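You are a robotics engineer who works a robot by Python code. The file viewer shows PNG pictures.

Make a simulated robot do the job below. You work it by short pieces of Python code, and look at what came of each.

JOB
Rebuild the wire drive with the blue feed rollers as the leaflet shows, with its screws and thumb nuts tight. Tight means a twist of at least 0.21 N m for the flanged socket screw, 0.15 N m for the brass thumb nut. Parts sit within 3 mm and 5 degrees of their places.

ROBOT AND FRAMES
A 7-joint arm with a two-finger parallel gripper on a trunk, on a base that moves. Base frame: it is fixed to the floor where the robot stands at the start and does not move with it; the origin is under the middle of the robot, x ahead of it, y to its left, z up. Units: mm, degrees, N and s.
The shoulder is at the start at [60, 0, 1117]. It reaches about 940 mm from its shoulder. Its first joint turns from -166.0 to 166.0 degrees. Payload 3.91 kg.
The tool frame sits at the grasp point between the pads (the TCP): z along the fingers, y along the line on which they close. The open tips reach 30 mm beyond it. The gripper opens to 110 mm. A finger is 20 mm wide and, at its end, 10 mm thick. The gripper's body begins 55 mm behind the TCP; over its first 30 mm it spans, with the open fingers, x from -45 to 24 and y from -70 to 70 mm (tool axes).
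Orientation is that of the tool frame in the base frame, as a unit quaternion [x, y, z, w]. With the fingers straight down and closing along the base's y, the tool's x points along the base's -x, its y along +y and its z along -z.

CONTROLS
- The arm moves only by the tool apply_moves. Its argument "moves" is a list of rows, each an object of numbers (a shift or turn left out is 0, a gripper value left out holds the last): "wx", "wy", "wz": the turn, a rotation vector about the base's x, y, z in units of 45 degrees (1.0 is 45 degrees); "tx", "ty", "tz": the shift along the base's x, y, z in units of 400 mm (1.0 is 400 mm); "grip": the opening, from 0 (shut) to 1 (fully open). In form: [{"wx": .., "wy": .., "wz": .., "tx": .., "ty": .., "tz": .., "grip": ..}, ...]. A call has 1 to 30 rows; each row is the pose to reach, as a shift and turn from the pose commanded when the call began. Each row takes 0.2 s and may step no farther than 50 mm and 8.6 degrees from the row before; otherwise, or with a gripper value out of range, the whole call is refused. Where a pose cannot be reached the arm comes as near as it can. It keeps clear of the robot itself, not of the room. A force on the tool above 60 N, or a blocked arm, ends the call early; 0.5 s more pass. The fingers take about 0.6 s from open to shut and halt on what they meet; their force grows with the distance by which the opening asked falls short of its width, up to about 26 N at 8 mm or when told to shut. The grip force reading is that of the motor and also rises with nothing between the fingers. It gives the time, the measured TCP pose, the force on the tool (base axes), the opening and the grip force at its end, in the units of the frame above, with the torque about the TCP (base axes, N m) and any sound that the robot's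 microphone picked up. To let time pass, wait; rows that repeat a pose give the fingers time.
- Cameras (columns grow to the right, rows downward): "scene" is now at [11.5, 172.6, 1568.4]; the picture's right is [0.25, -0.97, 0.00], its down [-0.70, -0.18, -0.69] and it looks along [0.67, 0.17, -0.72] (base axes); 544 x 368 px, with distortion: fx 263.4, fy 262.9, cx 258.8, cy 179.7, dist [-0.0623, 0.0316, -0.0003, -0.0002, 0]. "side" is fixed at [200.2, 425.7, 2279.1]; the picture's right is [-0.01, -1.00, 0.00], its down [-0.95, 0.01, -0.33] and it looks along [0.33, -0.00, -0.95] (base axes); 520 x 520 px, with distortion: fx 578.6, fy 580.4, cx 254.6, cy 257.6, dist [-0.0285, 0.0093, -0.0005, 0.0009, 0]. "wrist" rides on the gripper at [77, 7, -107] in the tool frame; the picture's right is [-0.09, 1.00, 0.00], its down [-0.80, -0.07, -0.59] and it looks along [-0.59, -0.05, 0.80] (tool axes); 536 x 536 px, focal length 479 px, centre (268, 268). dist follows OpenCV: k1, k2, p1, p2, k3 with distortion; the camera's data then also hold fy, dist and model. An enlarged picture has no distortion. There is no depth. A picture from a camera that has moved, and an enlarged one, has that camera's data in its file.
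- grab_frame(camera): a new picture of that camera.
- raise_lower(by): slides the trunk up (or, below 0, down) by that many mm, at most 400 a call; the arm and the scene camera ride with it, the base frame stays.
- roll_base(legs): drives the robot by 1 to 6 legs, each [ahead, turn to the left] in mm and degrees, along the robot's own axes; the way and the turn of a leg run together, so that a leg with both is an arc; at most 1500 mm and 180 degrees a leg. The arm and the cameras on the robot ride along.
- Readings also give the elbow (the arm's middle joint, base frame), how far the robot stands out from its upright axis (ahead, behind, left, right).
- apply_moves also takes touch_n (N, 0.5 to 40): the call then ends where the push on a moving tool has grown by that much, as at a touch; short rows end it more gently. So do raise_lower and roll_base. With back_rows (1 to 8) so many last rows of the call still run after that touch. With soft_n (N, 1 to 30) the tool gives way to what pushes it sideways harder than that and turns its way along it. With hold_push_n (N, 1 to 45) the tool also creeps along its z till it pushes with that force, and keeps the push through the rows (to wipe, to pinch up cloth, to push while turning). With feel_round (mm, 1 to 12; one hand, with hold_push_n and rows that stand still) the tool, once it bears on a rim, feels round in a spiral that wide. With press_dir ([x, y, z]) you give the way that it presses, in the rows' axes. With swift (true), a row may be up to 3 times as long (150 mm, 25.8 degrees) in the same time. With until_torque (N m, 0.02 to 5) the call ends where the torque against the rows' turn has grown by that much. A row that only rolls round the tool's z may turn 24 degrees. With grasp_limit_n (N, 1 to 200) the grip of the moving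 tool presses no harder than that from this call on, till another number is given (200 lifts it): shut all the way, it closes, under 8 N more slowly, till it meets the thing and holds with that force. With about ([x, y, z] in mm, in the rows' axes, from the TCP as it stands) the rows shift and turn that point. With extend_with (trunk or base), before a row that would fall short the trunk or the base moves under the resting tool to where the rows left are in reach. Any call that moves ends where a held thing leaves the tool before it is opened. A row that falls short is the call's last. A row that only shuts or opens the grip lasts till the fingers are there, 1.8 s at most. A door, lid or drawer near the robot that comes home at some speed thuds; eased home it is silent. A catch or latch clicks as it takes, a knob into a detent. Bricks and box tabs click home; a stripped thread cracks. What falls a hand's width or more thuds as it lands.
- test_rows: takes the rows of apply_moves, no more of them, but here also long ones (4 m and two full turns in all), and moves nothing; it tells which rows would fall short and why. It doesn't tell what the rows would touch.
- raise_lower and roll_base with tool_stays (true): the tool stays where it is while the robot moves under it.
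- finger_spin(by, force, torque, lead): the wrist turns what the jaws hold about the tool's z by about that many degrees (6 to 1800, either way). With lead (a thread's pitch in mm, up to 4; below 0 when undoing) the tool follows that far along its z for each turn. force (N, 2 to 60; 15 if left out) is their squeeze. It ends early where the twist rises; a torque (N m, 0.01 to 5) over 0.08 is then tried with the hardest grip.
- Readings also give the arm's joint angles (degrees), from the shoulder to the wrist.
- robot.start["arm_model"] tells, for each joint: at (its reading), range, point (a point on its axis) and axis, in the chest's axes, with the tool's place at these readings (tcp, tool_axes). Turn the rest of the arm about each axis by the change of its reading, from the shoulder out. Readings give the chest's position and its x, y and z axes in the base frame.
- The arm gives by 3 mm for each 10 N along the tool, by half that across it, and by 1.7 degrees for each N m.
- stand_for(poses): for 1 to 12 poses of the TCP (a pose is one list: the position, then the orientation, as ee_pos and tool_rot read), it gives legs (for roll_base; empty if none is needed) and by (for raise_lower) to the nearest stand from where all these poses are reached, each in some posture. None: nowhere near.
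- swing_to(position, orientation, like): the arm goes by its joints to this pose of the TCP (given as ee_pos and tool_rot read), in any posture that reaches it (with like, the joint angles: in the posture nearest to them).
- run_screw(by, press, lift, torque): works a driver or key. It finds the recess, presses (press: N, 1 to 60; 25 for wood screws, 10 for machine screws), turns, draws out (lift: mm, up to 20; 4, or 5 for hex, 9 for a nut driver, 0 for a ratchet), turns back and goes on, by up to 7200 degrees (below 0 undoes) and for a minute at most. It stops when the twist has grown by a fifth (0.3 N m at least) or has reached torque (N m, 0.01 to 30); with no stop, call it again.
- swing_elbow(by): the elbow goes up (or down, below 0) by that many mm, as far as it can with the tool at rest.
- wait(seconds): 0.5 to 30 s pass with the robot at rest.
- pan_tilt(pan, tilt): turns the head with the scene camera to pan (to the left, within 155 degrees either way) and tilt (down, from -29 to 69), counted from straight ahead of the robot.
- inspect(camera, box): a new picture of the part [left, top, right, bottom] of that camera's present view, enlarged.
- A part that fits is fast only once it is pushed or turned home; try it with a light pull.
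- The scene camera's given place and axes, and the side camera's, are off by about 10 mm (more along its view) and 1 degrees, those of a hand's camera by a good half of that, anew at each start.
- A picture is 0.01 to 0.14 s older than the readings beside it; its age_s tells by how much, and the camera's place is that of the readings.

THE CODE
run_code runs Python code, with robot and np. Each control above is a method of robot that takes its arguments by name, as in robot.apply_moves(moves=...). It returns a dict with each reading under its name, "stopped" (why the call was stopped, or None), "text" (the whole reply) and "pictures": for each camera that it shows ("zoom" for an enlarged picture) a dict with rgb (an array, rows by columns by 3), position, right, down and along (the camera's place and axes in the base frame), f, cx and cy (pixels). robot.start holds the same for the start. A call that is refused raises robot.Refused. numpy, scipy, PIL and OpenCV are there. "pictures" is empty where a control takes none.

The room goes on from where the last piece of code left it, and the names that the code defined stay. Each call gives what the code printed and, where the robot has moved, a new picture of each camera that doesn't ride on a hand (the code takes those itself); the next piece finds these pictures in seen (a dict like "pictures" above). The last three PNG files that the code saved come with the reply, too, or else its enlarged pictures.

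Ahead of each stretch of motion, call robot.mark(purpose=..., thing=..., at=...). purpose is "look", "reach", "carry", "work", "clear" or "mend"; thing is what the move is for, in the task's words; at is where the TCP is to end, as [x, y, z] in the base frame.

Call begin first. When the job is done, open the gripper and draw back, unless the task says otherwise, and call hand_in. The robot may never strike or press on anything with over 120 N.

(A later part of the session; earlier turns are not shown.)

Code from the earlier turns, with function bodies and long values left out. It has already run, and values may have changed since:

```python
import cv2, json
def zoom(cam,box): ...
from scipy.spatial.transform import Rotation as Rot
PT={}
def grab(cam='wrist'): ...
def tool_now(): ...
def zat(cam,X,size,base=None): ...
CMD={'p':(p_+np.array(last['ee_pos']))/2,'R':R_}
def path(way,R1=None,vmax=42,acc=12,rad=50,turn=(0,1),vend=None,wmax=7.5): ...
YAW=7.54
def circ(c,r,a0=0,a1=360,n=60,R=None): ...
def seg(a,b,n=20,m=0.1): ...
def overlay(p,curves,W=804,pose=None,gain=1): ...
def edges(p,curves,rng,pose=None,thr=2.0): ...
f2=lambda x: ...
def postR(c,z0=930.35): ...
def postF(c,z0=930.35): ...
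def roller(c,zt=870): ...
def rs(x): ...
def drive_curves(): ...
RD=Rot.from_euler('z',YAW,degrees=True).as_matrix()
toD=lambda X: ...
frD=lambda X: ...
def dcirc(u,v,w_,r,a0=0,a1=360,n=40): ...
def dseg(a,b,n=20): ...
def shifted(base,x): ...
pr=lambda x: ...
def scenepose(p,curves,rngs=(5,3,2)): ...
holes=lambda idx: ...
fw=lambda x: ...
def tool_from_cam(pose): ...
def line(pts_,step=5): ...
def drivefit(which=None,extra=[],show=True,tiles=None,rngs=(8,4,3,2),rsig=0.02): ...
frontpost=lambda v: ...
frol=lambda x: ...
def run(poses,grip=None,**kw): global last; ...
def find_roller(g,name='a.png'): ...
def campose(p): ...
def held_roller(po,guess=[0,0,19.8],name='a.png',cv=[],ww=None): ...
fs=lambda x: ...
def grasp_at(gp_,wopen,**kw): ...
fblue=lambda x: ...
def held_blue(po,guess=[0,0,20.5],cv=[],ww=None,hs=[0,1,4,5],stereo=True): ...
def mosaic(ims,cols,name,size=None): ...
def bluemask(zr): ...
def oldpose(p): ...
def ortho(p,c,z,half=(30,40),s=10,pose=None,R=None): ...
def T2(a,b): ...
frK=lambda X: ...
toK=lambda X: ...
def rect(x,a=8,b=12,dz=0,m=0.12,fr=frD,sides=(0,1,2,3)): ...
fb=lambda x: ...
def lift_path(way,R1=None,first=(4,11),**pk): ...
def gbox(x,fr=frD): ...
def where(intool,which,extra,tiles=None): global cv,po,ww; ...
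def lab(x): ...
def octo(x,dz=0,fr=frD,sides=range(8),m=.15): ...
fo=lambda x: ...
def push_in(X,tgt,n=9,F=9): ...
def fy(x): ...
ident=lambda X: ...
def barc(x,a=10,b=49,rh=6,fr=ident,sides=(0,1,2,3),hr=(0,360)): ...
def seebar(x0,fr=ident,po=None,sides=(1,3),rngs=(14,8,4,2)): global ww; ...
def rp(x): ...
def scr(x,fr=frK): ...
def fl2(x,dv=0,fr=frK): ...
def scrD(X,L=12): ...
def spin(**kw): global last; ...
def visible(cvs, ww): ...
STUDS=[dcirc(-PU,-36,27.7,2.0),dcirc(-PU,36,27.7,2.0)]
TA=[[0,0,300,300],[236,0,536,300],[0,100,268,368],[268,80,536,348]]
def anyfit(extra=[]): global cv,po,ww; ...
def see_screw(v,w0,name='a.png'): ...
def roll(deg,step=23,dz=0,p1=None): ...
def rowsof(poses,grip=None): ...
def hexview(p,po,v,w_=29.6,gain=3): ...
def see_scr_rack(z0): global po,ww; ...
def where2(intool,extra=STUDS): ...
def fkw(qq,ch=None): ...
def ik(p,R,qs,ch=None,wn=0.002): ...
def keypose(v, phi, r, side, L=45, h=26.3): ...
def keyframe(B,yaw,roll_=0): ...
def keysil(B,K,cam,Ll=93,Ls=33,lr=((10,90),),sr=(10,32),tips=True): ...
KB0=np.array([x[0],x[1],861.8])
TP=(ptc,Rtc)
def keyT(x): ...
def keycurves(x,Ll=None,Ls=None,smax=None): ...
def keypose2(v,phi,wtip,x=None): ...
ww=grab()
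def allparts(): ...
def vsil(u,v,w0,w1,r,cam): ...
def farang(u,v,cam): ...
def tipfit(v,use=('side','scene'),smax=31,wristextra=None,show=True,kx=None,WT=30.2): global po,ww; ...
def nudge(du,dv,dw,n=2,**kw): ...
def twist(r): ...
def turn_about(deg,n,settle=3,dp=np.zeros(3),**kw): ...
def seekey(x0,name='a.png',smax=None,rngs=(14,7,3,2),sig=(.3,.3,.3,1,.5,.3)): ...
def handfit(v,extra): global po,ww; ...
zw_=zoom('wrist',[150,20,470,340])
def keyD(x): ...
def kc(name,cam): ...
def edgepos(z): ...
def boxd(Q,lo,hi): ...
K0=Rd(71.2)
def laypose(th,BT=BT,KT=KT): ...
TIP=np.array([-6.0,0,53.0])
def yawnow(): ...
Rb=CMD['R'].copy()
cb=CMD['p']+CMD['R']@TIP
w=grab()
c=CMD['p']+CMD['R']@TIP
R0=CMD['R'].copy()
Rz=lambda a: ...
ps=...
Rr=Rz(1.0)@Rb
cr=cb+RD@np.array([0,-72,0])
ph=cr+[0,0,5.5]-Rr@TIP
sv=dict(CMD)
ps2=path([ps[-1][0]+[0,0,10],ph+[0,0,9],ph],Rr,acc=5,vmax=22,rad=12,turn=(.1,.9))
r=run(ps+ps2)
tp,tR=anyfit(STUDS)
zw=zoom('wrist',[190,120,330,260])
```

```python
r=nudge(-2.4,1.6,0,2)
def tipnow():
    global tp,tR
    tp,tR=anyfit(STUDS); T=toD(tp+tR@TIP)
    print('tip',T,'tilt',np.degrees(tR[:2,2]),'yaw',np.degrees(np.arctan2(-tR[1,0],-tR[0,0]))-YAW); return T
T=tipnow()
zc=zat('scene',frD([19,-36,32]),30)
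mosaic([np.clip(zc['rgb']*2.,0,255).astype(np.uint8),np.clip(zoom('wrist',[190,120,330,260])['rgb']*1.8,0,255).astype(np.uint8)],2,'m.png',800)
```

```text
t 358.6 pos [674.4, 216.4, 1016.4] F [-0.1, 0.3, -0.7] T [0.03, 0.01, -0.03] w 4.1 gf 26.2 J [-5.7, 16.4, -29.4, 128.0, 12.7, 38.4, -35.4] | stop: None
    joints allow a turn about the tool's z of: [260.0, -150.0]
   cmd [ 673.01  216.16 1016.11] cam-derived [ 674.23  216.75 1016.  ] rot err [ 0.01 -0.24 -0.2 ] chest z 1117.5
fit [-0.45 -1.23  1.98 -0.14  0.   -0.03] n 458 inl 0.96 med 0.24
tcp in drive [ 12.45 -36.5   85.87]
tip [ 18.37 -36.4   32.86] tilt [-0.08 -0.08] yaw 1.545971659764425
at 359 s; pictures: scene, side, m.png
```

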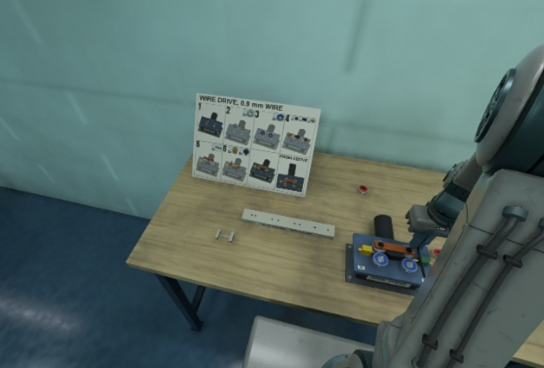

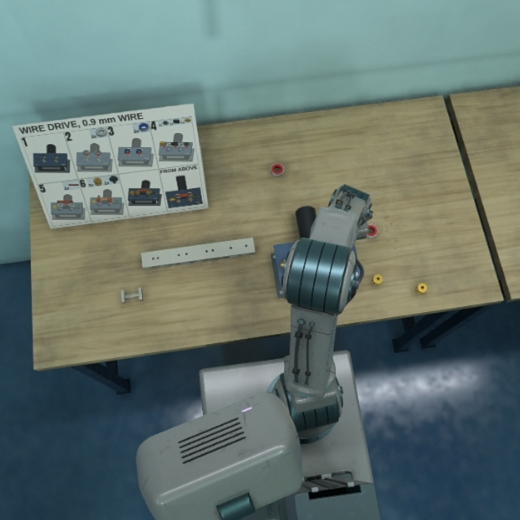

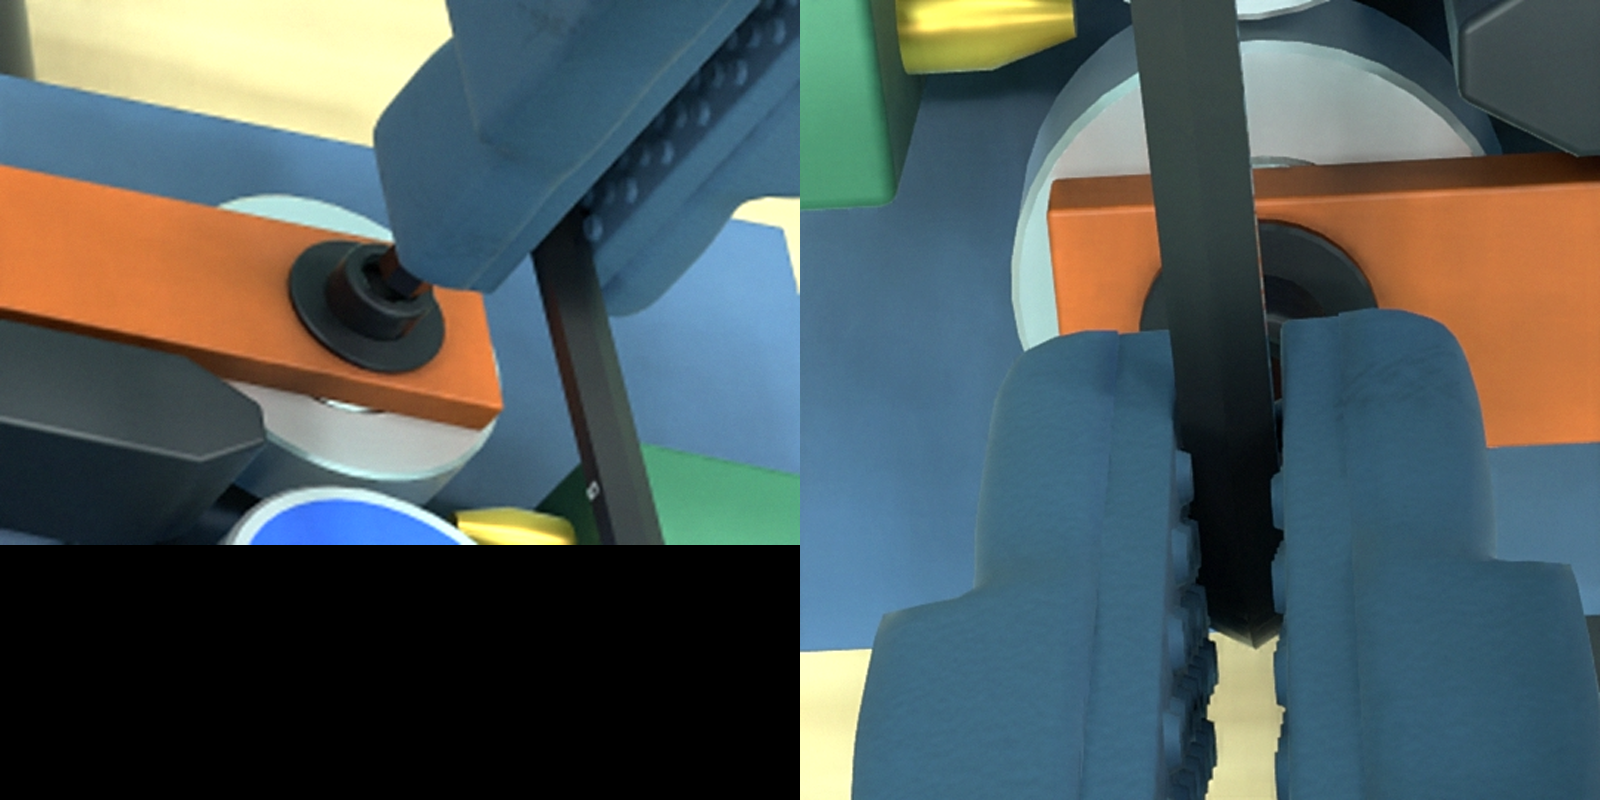

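```python
robot.mark(purpose='work',thing='flanged socket screw',at=[float(a) for a in CMD['p']+[0,0,-6]])
r=nudge(.3,.4,-1.8,2); T=tipnow()
e=np.array([18.95,-36.05])-T[:2]
if np.linalg.norm(e)<.6:
    r=nudge(e[0]*.7,e[1]*.7,0,6,hold_push_n=4); twist(r); T=tipnow()
zc=zat('scene',frD([19,-36,32]),30)
mosaic([np.clip(zc['rgb']*2.,0,255).astype(np.uint8),np.clip(zoom('wrist',[190,120,330,260])['rgb']*1.8,0,255).astype(np.uint8)],2,'m.png',800)
```

```text
t 359.1 pos [675.1, 216.9, 1014.3] F [0.7, 1.2, 0.4] T [-0.02, -0.01, 0.0] w 4.1 gf 26.3 J [-5.6, 16.5, -29.3, 128.0, 12.9, 38.3, -35.5] | stop: None
    joints allow a turn about the tool's z of: [260.0, -150.0]
   cmd [ 673.25  216.59 1014.31] cam-derived [ 673.64  215.58 1015.02] rot err [-0.15 -0.19 -0.25] chest z 1117.5
fit [ 0.51 -0.21  1.64  0.01 -0.   -0.03] n 451 inl 0.96 med 0.02
tcp in drive [ 12.84 -36.41  84.56]
tip [ 18.71 -36.32  31.55] tilt [-0.12 -0.09] yaw 1.4942939949214447
t 360.4 pos [675.5, 217.1, 1011.6] F [-0.5, -0.4, 6.3] T [0.03, -0.05, -0.01] w 4.1 gf 26.1 J [-5.2, 17.1, -28.9, 128.2, 13.5, 37.5, -35.9] | stop: None
    joints allow a turn about the tool's z of: [260.0, -210.0]
   cmd [ 673.39  216.8  1011.1 ] cam-derived [ 674.24  215.8  1010.6 ] rot err [-0.07 -0.24 -0.28] chest z 1117.6
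   >> F drive [-0.55 -0.33  6.3 ] M about tip [ 0.04 -0.05 -0.01] twist -0.008 -0.008
fit [-0.06  0.07  1.61 -0.04 -0.01 -0.01] n 419 inl 0.99 med 0.23
tcp in drive [ 12.94 -35.98  80.11]
tip [ 18.87 -35.87  27.1 ] tilt [-0.07 -0.06] yaw 1.4925326204423426
at 360 s; pictures: scene, side, m.png
```

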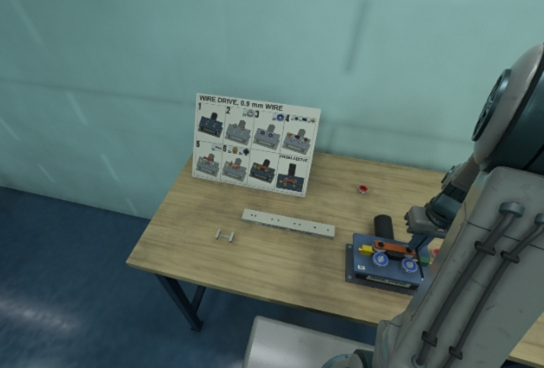

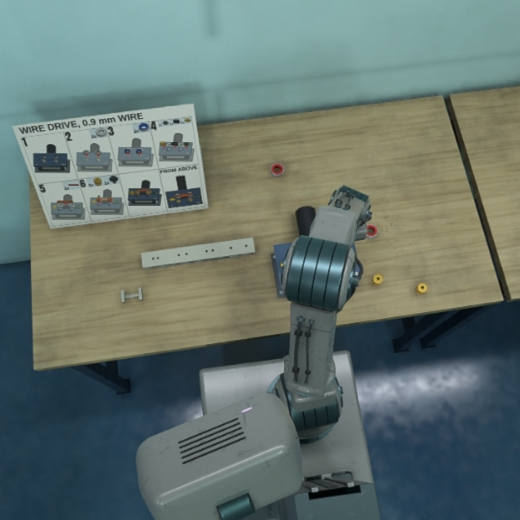

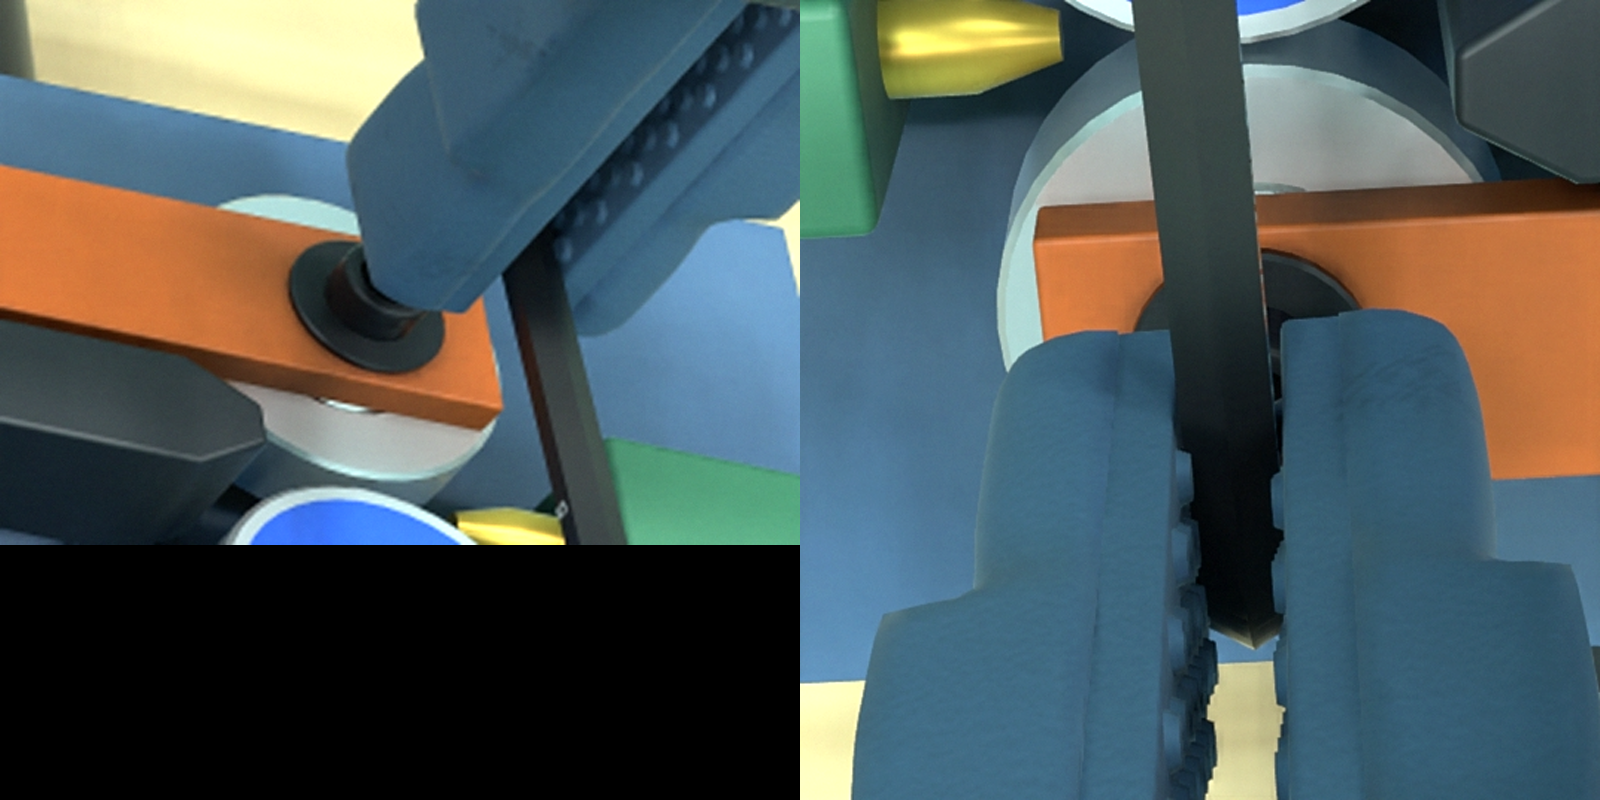

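```python
print('yaw0',yawnow())
r,tw=turn_about(44,22,settle=0,until_torque=0.30,hold_push_n=4)
print('yaw',yawnow(), [l for l in r['text'].split('\n') if 'sound' in l.lower() or 'hear' in l.lower()])
T=tipnow()
zw=zoom('wrist',[190,120,330,260])
mosaic([ww['rgb'],zat('scene',frD([0,-30,50]),60)['rgb'],np.clip(zw['rgb']*1.8,0,255).astype(np.uint8)],3,'m.png',600)
```

```text
yaw0 1.498442056242001
t 364.3 pos [675.6, 218.0, 1009.8] F [-0.2, -0.4, 0.3] T [-0.01, 0.01, 0.15] w 4.2 gf 25.7 J [-8.3, 17.6, -32.4, 128.3, 15.9, 38.0, -19.2] | stop: stopped in row 11: the torque grew by the amount asked; the commanded pose is now the measured one
    joints allow a turn about the tool's z of: [240.0, -230.0]
    stopped in row 11: the torque grew by the amount asked; the commanded pose is now the measured one
   cmd [ 675.07  217.93 1010.52] cam-derived [ 674.54  217.85 1011.24] rot err [0. 0. 0.] chest z 1117.4
   >> F drive [-0.25 -0.37  0.3 ] M about tip [ 0.01 -0.    0.15] twist 0.152 0.152
yaw -17.374611061797808 []
fit [-0.38 -0.08  0.85 -0.06 -0.04 -0.06] n 484 inl 0.98 med 0.21
tcp in drive [ 13.2  -34.22  80.06]
tip [ 18.87 -35.64  27.04] tilt [-0.11  0.4 ] yaw -17.4330168337796
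at 364 s; pictures: scene, side, m.png
```

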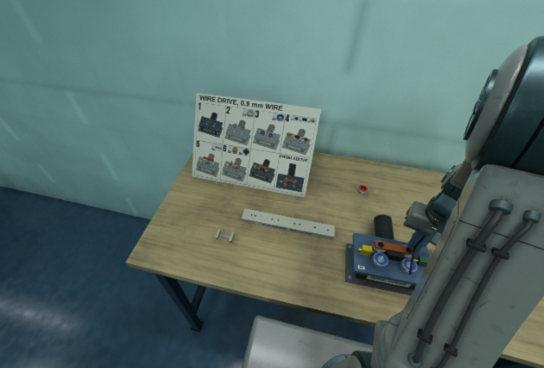

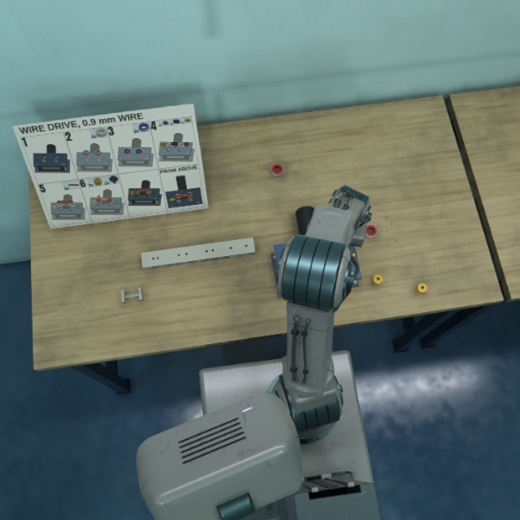

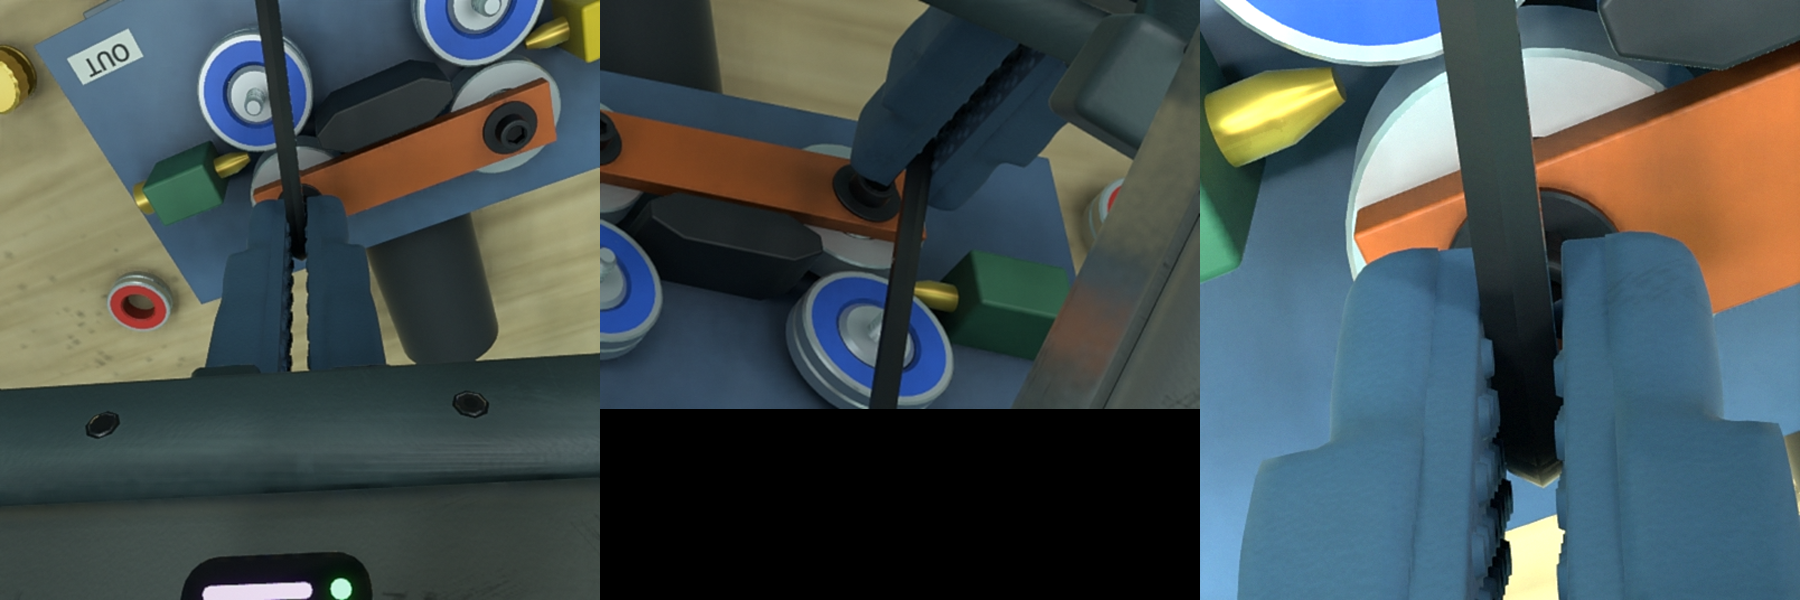

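```python
r,tw=turn_about(2.8,3,settle=0,dp=np.array([0,0,-.8]))
print('yaw',yawnow())
BT2=np.array([-6.0,0,20.2])
for th in (35,40,45,50):
    pl,Rl=laypose(th,BT2)
    pts={'tip':TIP,'end':BT2+[92,0,0],'fing1':[10,-13,30],'fing2':[-10,-13,30],'body1':[24,-70,-55],'body2':[-45,-70,-55],'cam':[100,-20,-90]}
    print(th,pl,{a:round(float((pl+Rl@np.array(b))[2]-859.5),1) for a,b in pts.items()})
print({a:b for a,b in PT.items()})
zs=zat('side',[560,850,860],130); mosaic([overlay(zs,[seg(KB0,KB0+K0[:,0]*91,30,0),seg(KB0,KB0+K0[:,1]*33,12,0)],800)],1,'m.png')
```

```text
t 365.2 pos [675.7, 218.2, 1009.8] F [0.4, 0.1, -0.3] T [0.02, -0.03, 0.36] w 4.7 gf 26.3 J [-8.6, 17.7, -32.8, 128.2, 16.5, 38.2, -17.1] | stop: None
    joints allow a turn about the tool's z of: [230.0, -230.0]
   cmd [ 675.11  218.21 1009.72] cam-derived [ 674.83  218.62 1012.1 ] rot err [0.25 0.04 0.18] chest z 1117.5
   >> F drive [ 0.41  0.05 -0.3 ] M about tip [ 0.01 -0.01  0.36] twist 0.359 0.359
yaw -19.993722436269362
35 [551.46 874.64 900.97] {'tip': 2.3, 'end': 2.0, 'fing1': 8.1, 'fing2': 13.7, 'body1': 37.1, 'body2': 56.2, 'cam': 71.6}
40 [554.77 874.69 898.43] {'tip': 2.3, 'end': 2.1, 'fing1': 6.4, 'fing2': 11.6, 'body1': 27.4, 'body2': 45.3, 'cam': 65.0}
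45 [557.85 874.75 895.62] {'tip': 2.3, 'end': 2.1, 'fing1': 4.6, 'fing2': 9.4, 'body1': 17.5, 'body2': 34.0, 'cam': 57.9}
50 [560.66 874.8  892.54] {'tip': 2.3, 'end': 2.1, 'fing1': 2.8, 'fing2': 7.1, 'body1': 7.5, 'body2': 22.5, 'cam': 50.4}
{'FL': array([633.41, 283.02, 958.04]), 'FR': array([642.86, 211.42, 958.37]), 'RL': array([670.66, 287.98, 953.82]), 'RR': array([680.05, 216.5 , 953.35]), 'barL': array([488.52, 622.87, 867.26]), 'barR': array([505.25, 552.78, 867.26]), 'baseFL': array([583.52, 345.81, 861.37]), 'blueF': array([886.99, 453.14, 871.85]), 'blueR': array([699.37,  -1.07, 871.85]), 'boltBL': array([691.81, 350.13, 870.2 ]), 'boltFL': array([595.93, 337.95, 872.02]), 'boltFR': array([621.37, 149.37, 870.48]), 'greyF': array([965.52, 173.72, 871.85]), 'greyL': array([692.55, 816.86, 871.86]), 'h1': array([646.33, 327.08, 932.11]), 'h2': array([647.9 , 315.27, 932.11]), 'h3': array([655.36, 259.68, 932.1 ]), 'h4': array([657.93, 239.83, 932.11]), 'h5': array([664.88, 186.33, 932.12]), 'h6': array([667.  , 170.35, 932.11]), 'key5': array([538.95, 844.5 , 867.9 ]), 'leafBL': array([780.15, 941.55, 865.76]), 'leafBR': array([834.97, 524.55, 863.31]), 'leafTL': array([ 929.54,  959.87, 1125.96]), 'leafTR': array([ 982.07,  543.61, 1125.62]), 'nut1': array([625.15,  91.61, 882.03]), 'nut2': array([599.83, -18.46, 882.02]), 'pBL': array([700.67, 356.46, 932.1 ]), 'pBR': array([726.7 , 158.19, 932.11]), 'pFL': array([585.89, 341.44, 932.1 ]), 'pFR': array([612.02, 143.43, 932.11]), 'rBL': array([703.25, 694.96, 880.92]), 'rBR': array([741.43, 407.26, 880.93]), 'rFL': array([663.77, 689.43, 880.94]), 'rFR': array([702.09, 402.02, 880.94]), 'redF': array([943.92, 337.12, 871.85]), 'scr1': array([713.84, 464.22, 887.75]), 'scr2': array([718.83, 424.53, 888.09])}
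at 365 s; pictures: scene, side, m.png
```

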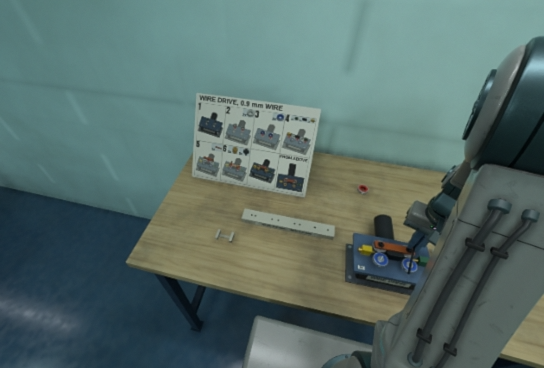

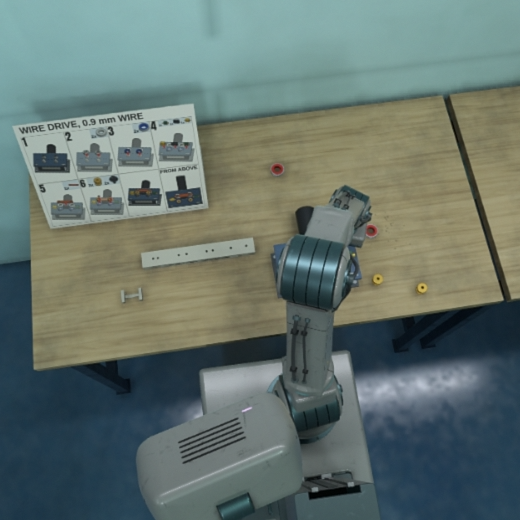

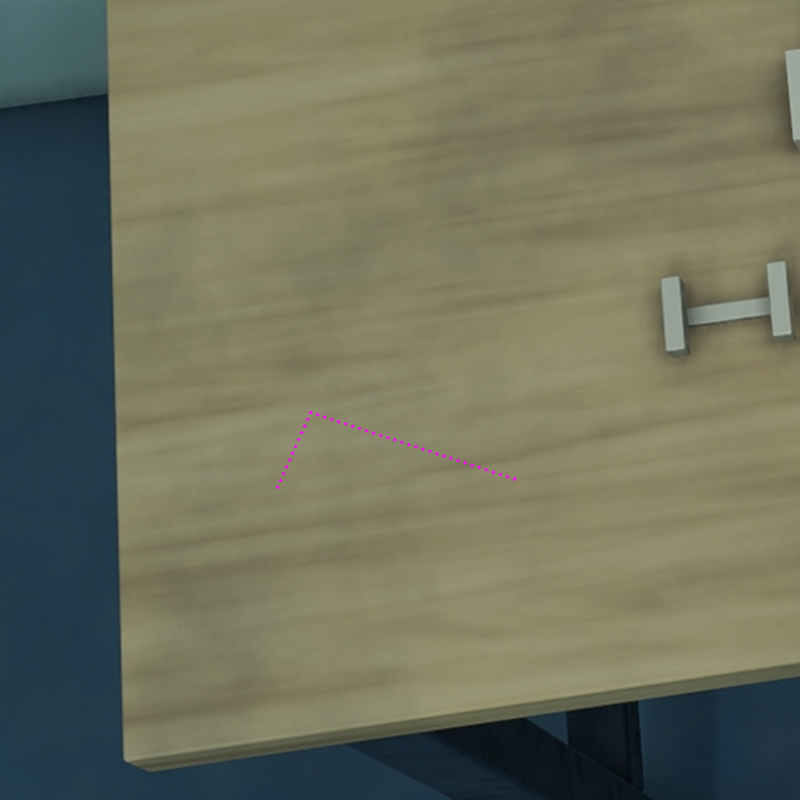

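```python
c=CMD['p']+CMD['R']@TIP; R0=CMD['R'].copy()
ps=[(c+[0,0,h]-Rz(a)@R0@TIP,Rz(a)@R0) for a,h in((3.2,0),(6.4,.8),(6.4,3),(6.4,8))]
pl,Rl=laypose(40,BT2); ph=pl+[0,0,9]
sv=dict(CMD); CMD['p'],CMD['R']=ps[-1]
ps2=path([ps[-1][0]+[0,0,30],np.array([600,600,1030.]),ph+[0,0,70],ph],Rl,acc=8,vmax=45,rad=60,turn=(.08,.92)); CMD.update(sv)
print(len(ps+ps2),robot.test_rows(moves=rowsof(ps+ps2))['text'])
robot.mark(purpose='carry',thing='hex key',at=[float(a) for a in pl])
r=run(ps+ps2)
p_,R_=tool_now(); print('tip',p_+R_@TIP,'end',p_+R_@(BT2+[92,0,0]))
mosaic([grab()['rgb'],zat('scene',pl,90)['rgb'],zat('side',pl,110)['rgb']],3,'m.png',600)
```

```text
26 every row is in reach
t 370.8 pos [555.6, 876.3, 908.9] F [-0.1, 0.3, -0.8] T [-0.01, -0.01, 0.04] w 4.2 gf 25.6 J [-39.4, 60.5, 13.2, 75.2, 38.2, 58.8, -54.5] | stop: None
    joints allow a turn about the tool's z of: [240.0, -170.0]
   cmd [554.77 874.69 907.43] cam-derived [553.56 874.49 909.36] rot err [-0.13  0.12 -0.24] chest z 1117.6
tip [522.42 897.6  872.74] end [523.52 799.94 872.72]
at 371 s; pictures: scene, side, m.png
```

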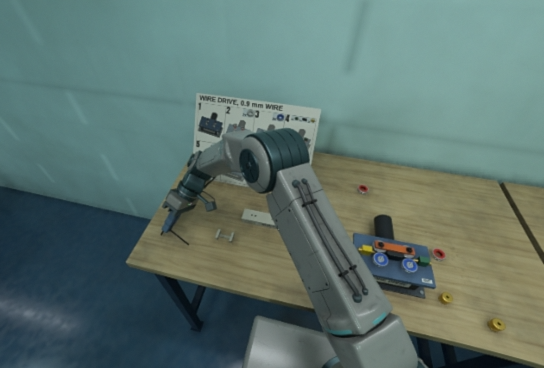

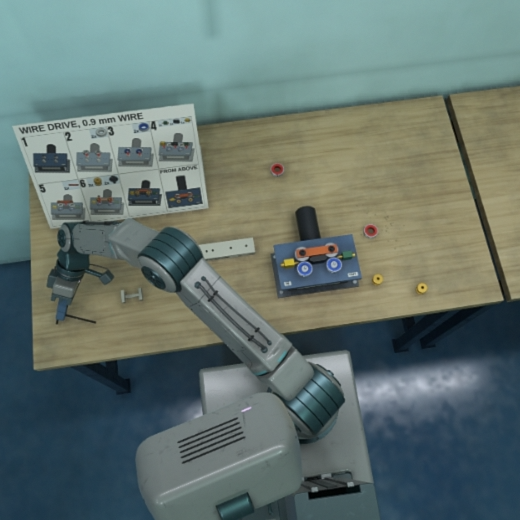

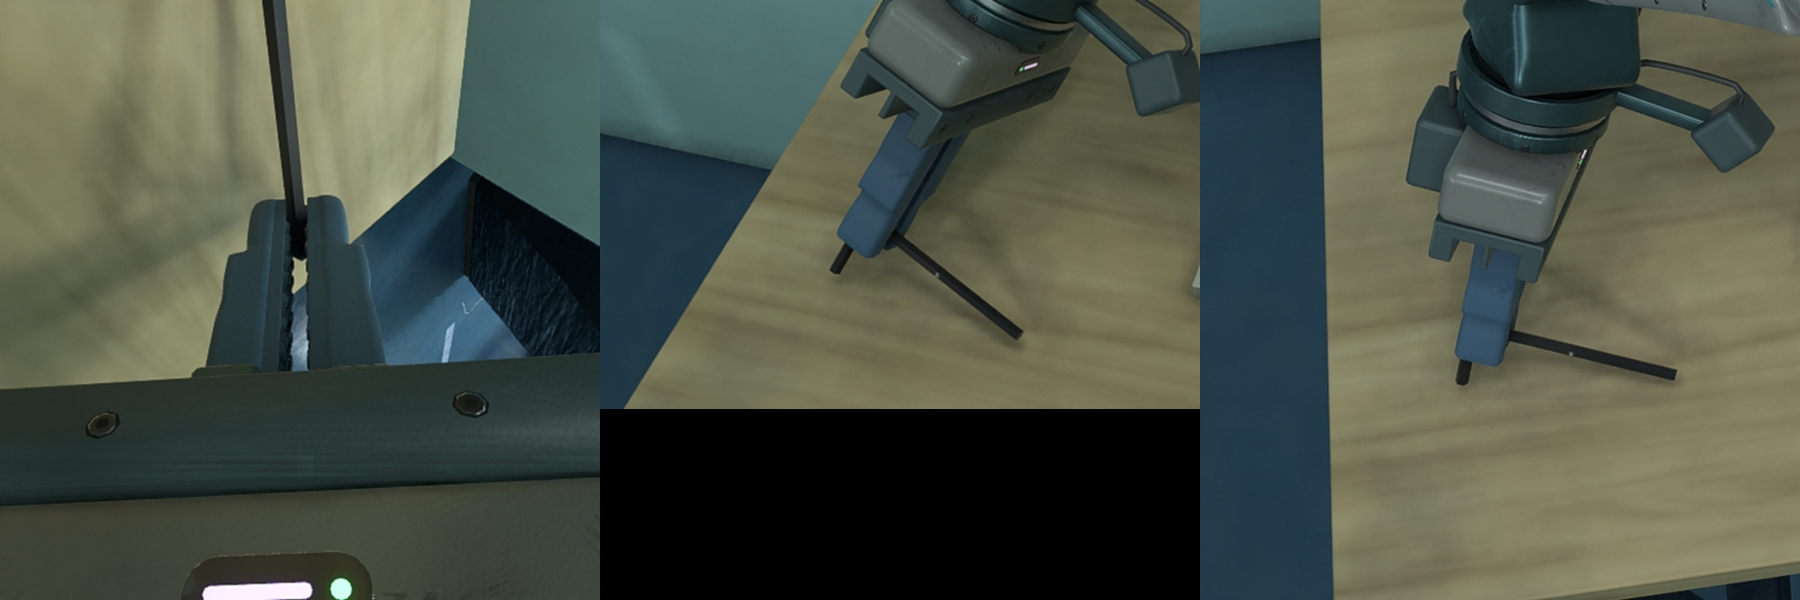

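```python
p0=CMD['p'].copy()
r=run([(p0+[0,0,-h],CMD['R']) for h in (3,6,8,9.5,11,12.5,14)],touch_n=2.0)
p_,R_=tool_now(); print('tip',p_+R_@TIP,'end',p_+R_@(BT2+[92,0,0]))
mosaic([zat('scene',pl-[10,20,20],60)['rgb'],zat('side',pl,90)['rgb']],2,'m.png',700)
```

```text
t 372.6 pos [554.8, 875.4, 898.0] F [1.0, -0.2, 0.7] T [0.01, -0.03, 0.01] w 4.2 gf 26.1 J [-39.4, 61.7, 13.3, 74.7, 38.1, 58.3, -55.0] | stop: stopped in row 6: the force on the tool changed by as much as was asked; the commanded pose now lies on the row's line, as far along as the tool got
    joints allow a turn about the tool's z of: [240.0, -170.0]
    stopped in row 6: the force on the tool changed by as much as was asked; the commanded pose now lies on the row's line, as far along as the tool got
   cmd [554.77 874.69 898.39] cam-derived [554.44 875.17 898.81] rot err [-0.11  0.15 -0.19] chest z 1117.6
tip [523.26 898.26 862.21] end [524.45 800.6  862.16]
at 373 s; pictures: scene, side, m.png
```

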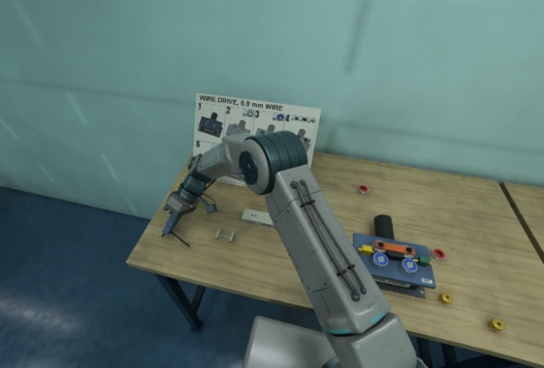

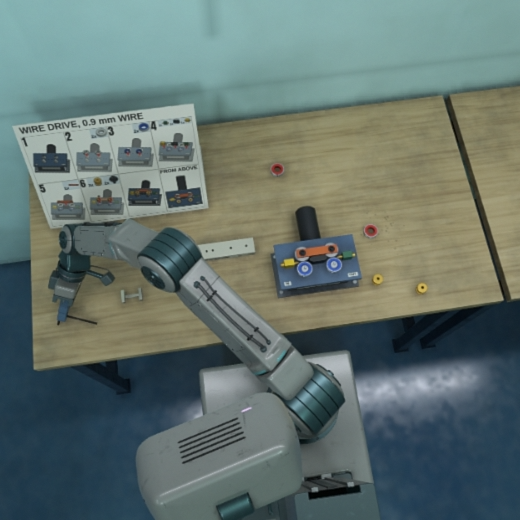

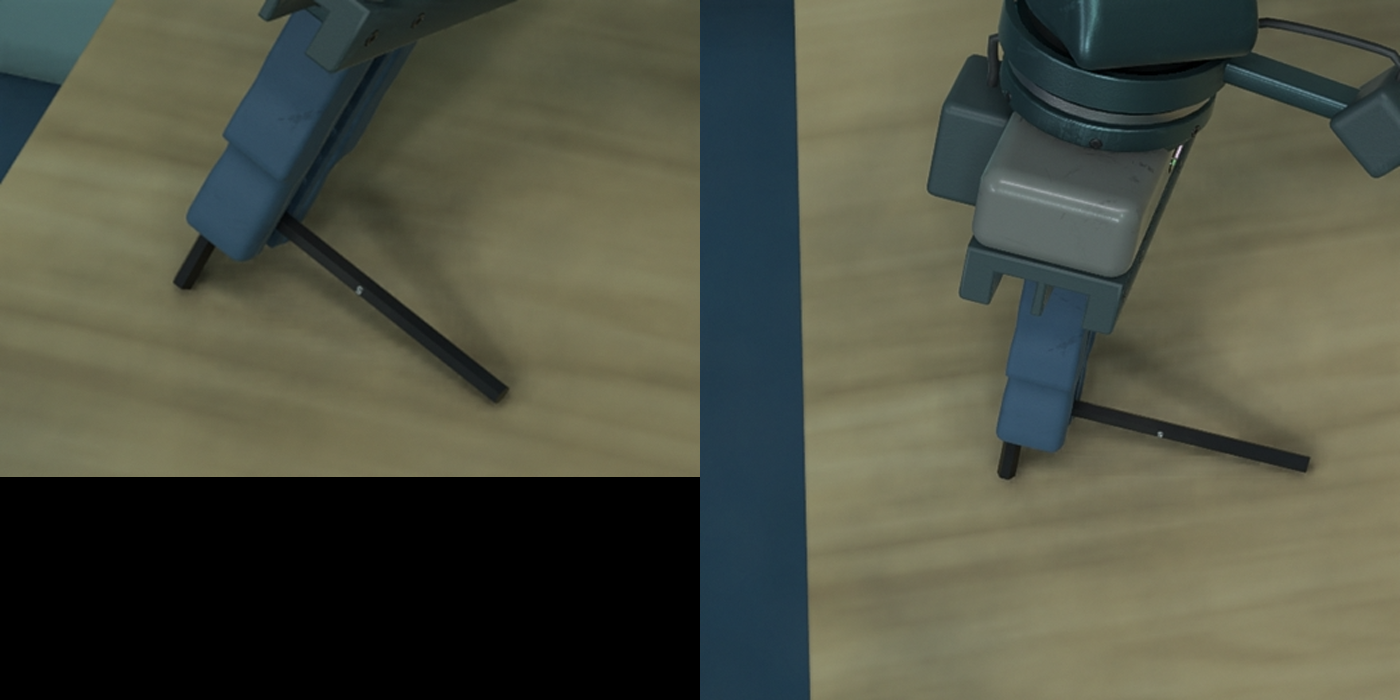

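```python
p0=CMD['p'].copy(); R=CMD['R']
seq=[((0,0,0),12),((2,0,.5),12),((5,0,1.5),16),((9,0,2.8),20),((14,0,4),24),((20,0,6),28),((26,0,10),32),((30,-2,18),36)]
robot.mark(purpose='clear',thing='hex key',at=[float(a) for a in p0+seq[-1][0]])
r=run([(p0+np.array(d),R) for d,g in seq],[g for d,g in seq])
print([l for l in r['text'].split('\n') if 'sound' in l.lower() or 'hear' in l.lower()])
mosaic([zat('scene',pl-[10,20,20],60)['rgb'],overlay(zat('side',pl,90),[seg(KB0,KB0+K0[:,0]*91,30,0),seg(KB0,KB0+K0[:,1]*33,12,0)],700)],2,'m.png',700)
```

```text
t 374.6 pos [583.5, 873.1, 916.8] F [0.5, 0.4, 0.3] T [0.0, -0.01, -0.02] w 35.5 gf 0.1 J [-38.0, 62.0, 12.5, 70.1, 36.5, 63.0, -53.3] | stop: None
    joints allow a turn about the tool's z of: [240.0, -170.0]
   cmd [584.77 872.69 916.39] cam-derived [583.99 874.43 916.13] rot err [-0.16  0.04 -0.21] chest z 1117.6
[]
at 375 s; pictures: scene, side, m.png
```

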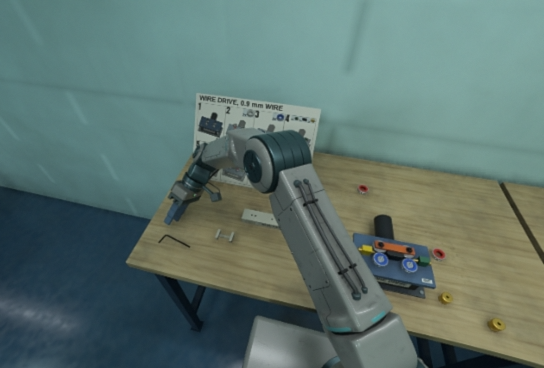

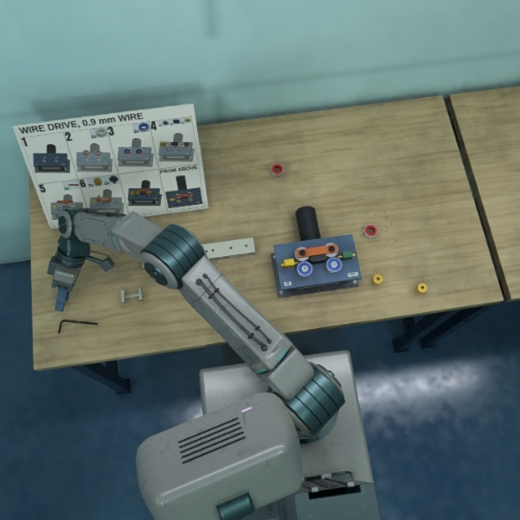

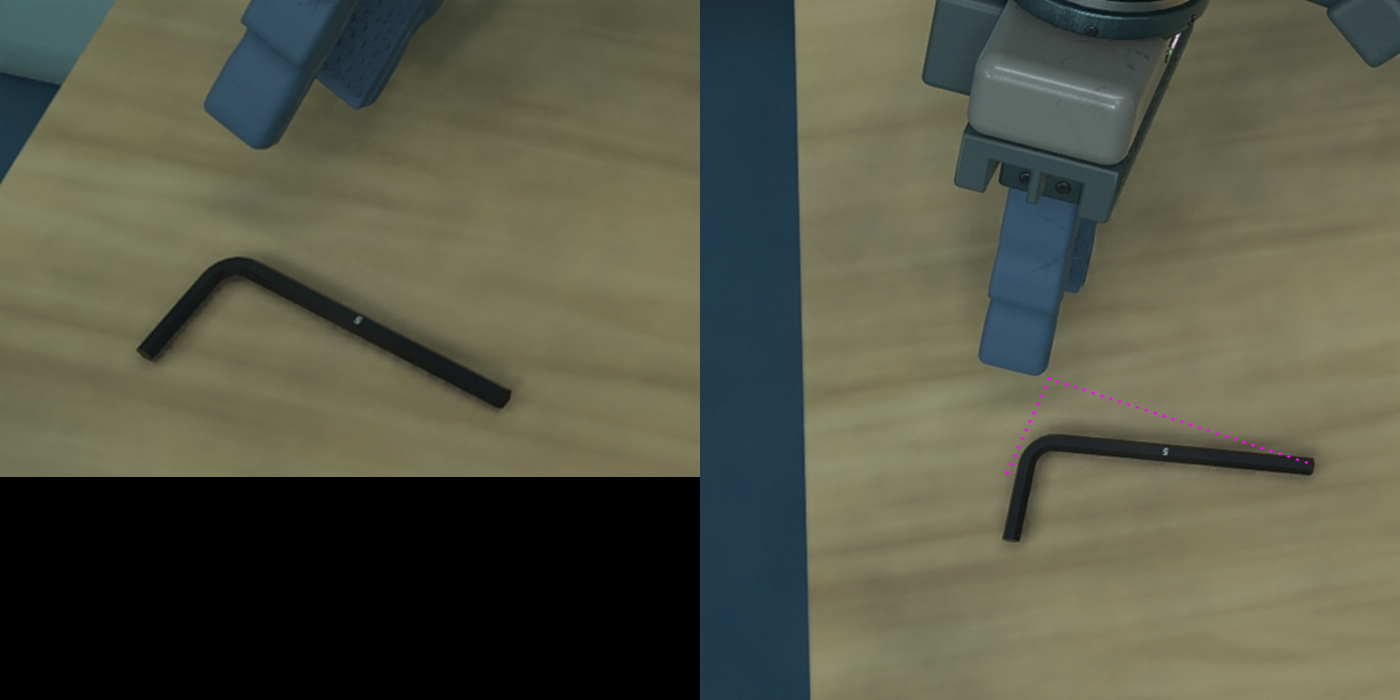

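```python
s0=robot.start['pictures']['side']; s1=grab('side')
cr=lambda p:cv2.resize(np.asarray(p['rgb'])[270:370,25:155],None,fx=5,fy=5,interpolation=cv2.INTER_CUBIC)
zn1=zat('scene',PT['nut1']-[0,0,10],45); zn2=zat('side',[612,40,872],86)
zl=zoom('side',[70,160,160,250])
mosaic([cr(s0),cr(s1),zn1['rgb'],zn2['rgb'],zl['rgb'],zw_['rgb']],3,'m.png',600)
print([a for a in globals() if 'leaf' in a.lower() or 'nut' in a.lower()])
import os; print(os.listdir('.'))
```

```text
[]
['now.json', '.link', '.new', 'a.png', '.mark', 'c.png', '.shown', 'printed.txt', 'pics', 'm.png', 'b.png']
at 375 s; pictures: m.png
```

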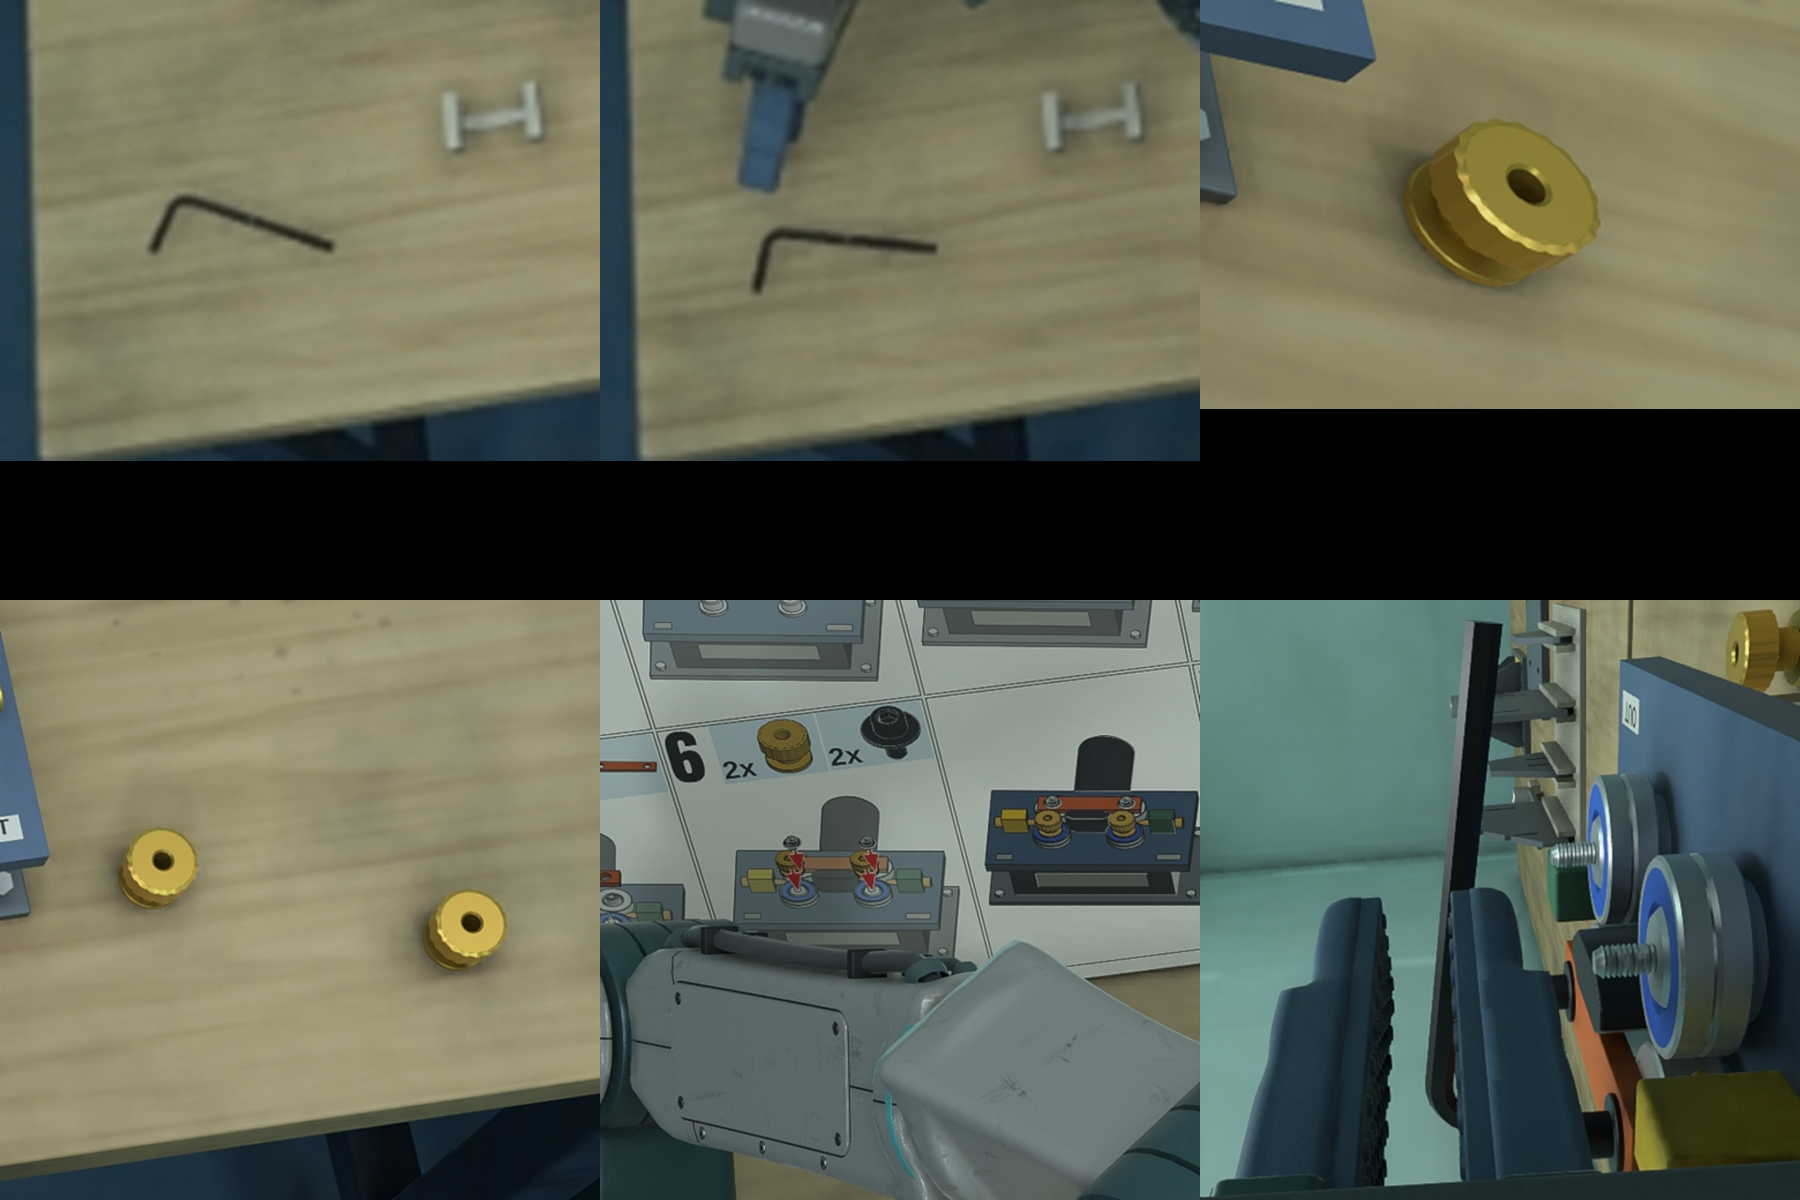

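```python
print(TP,TA)
print(toD(PT['nut1']),toD(PT['nut2']))
```

```text
(array([  78.54,    6.93, -112.91]), array([[-0.08, -0.8 , -0.59],
       [ 1.  , -0.07, -0.05],
       [ 0.  , -0.6 ,  0.8 ]])) [[0, 0, 300, 300], [236, 0, 536, 300], [0, 100, 268, 368], [268, 80, 536, 348]]
[ -51.97 -152.65  -50.08] [ -91.52 -258.44  -50.09]
at 375 s; pictures: none, as the robot has not moved
```

```python
def nutc(c,cam,H=22.0,rb=3.5,rt=11.2,rf=11.0):
    a=np.degrees(np.arctan2(cam[1]-c[1],cam[0]-c[0]))
    return [circ(c,rb,n=30),circ(c,rt),circ(np.array(c)-[0,0,H],rf,a-60,a+60,30)]
ims=[]
for nm in('nut1','nut2'):
    Z=[zat('scene',PT[nm]-[0,0,10],30),zat('side',PT[nm]-[0,0,10],26)]
    ims+=[overlay(z,nutc(PT[nm],campose(z)[0]),800) for z in Z]
mosaic(ims,2,'m.png')
```

```text
at 375 s; pictures: m.png
```

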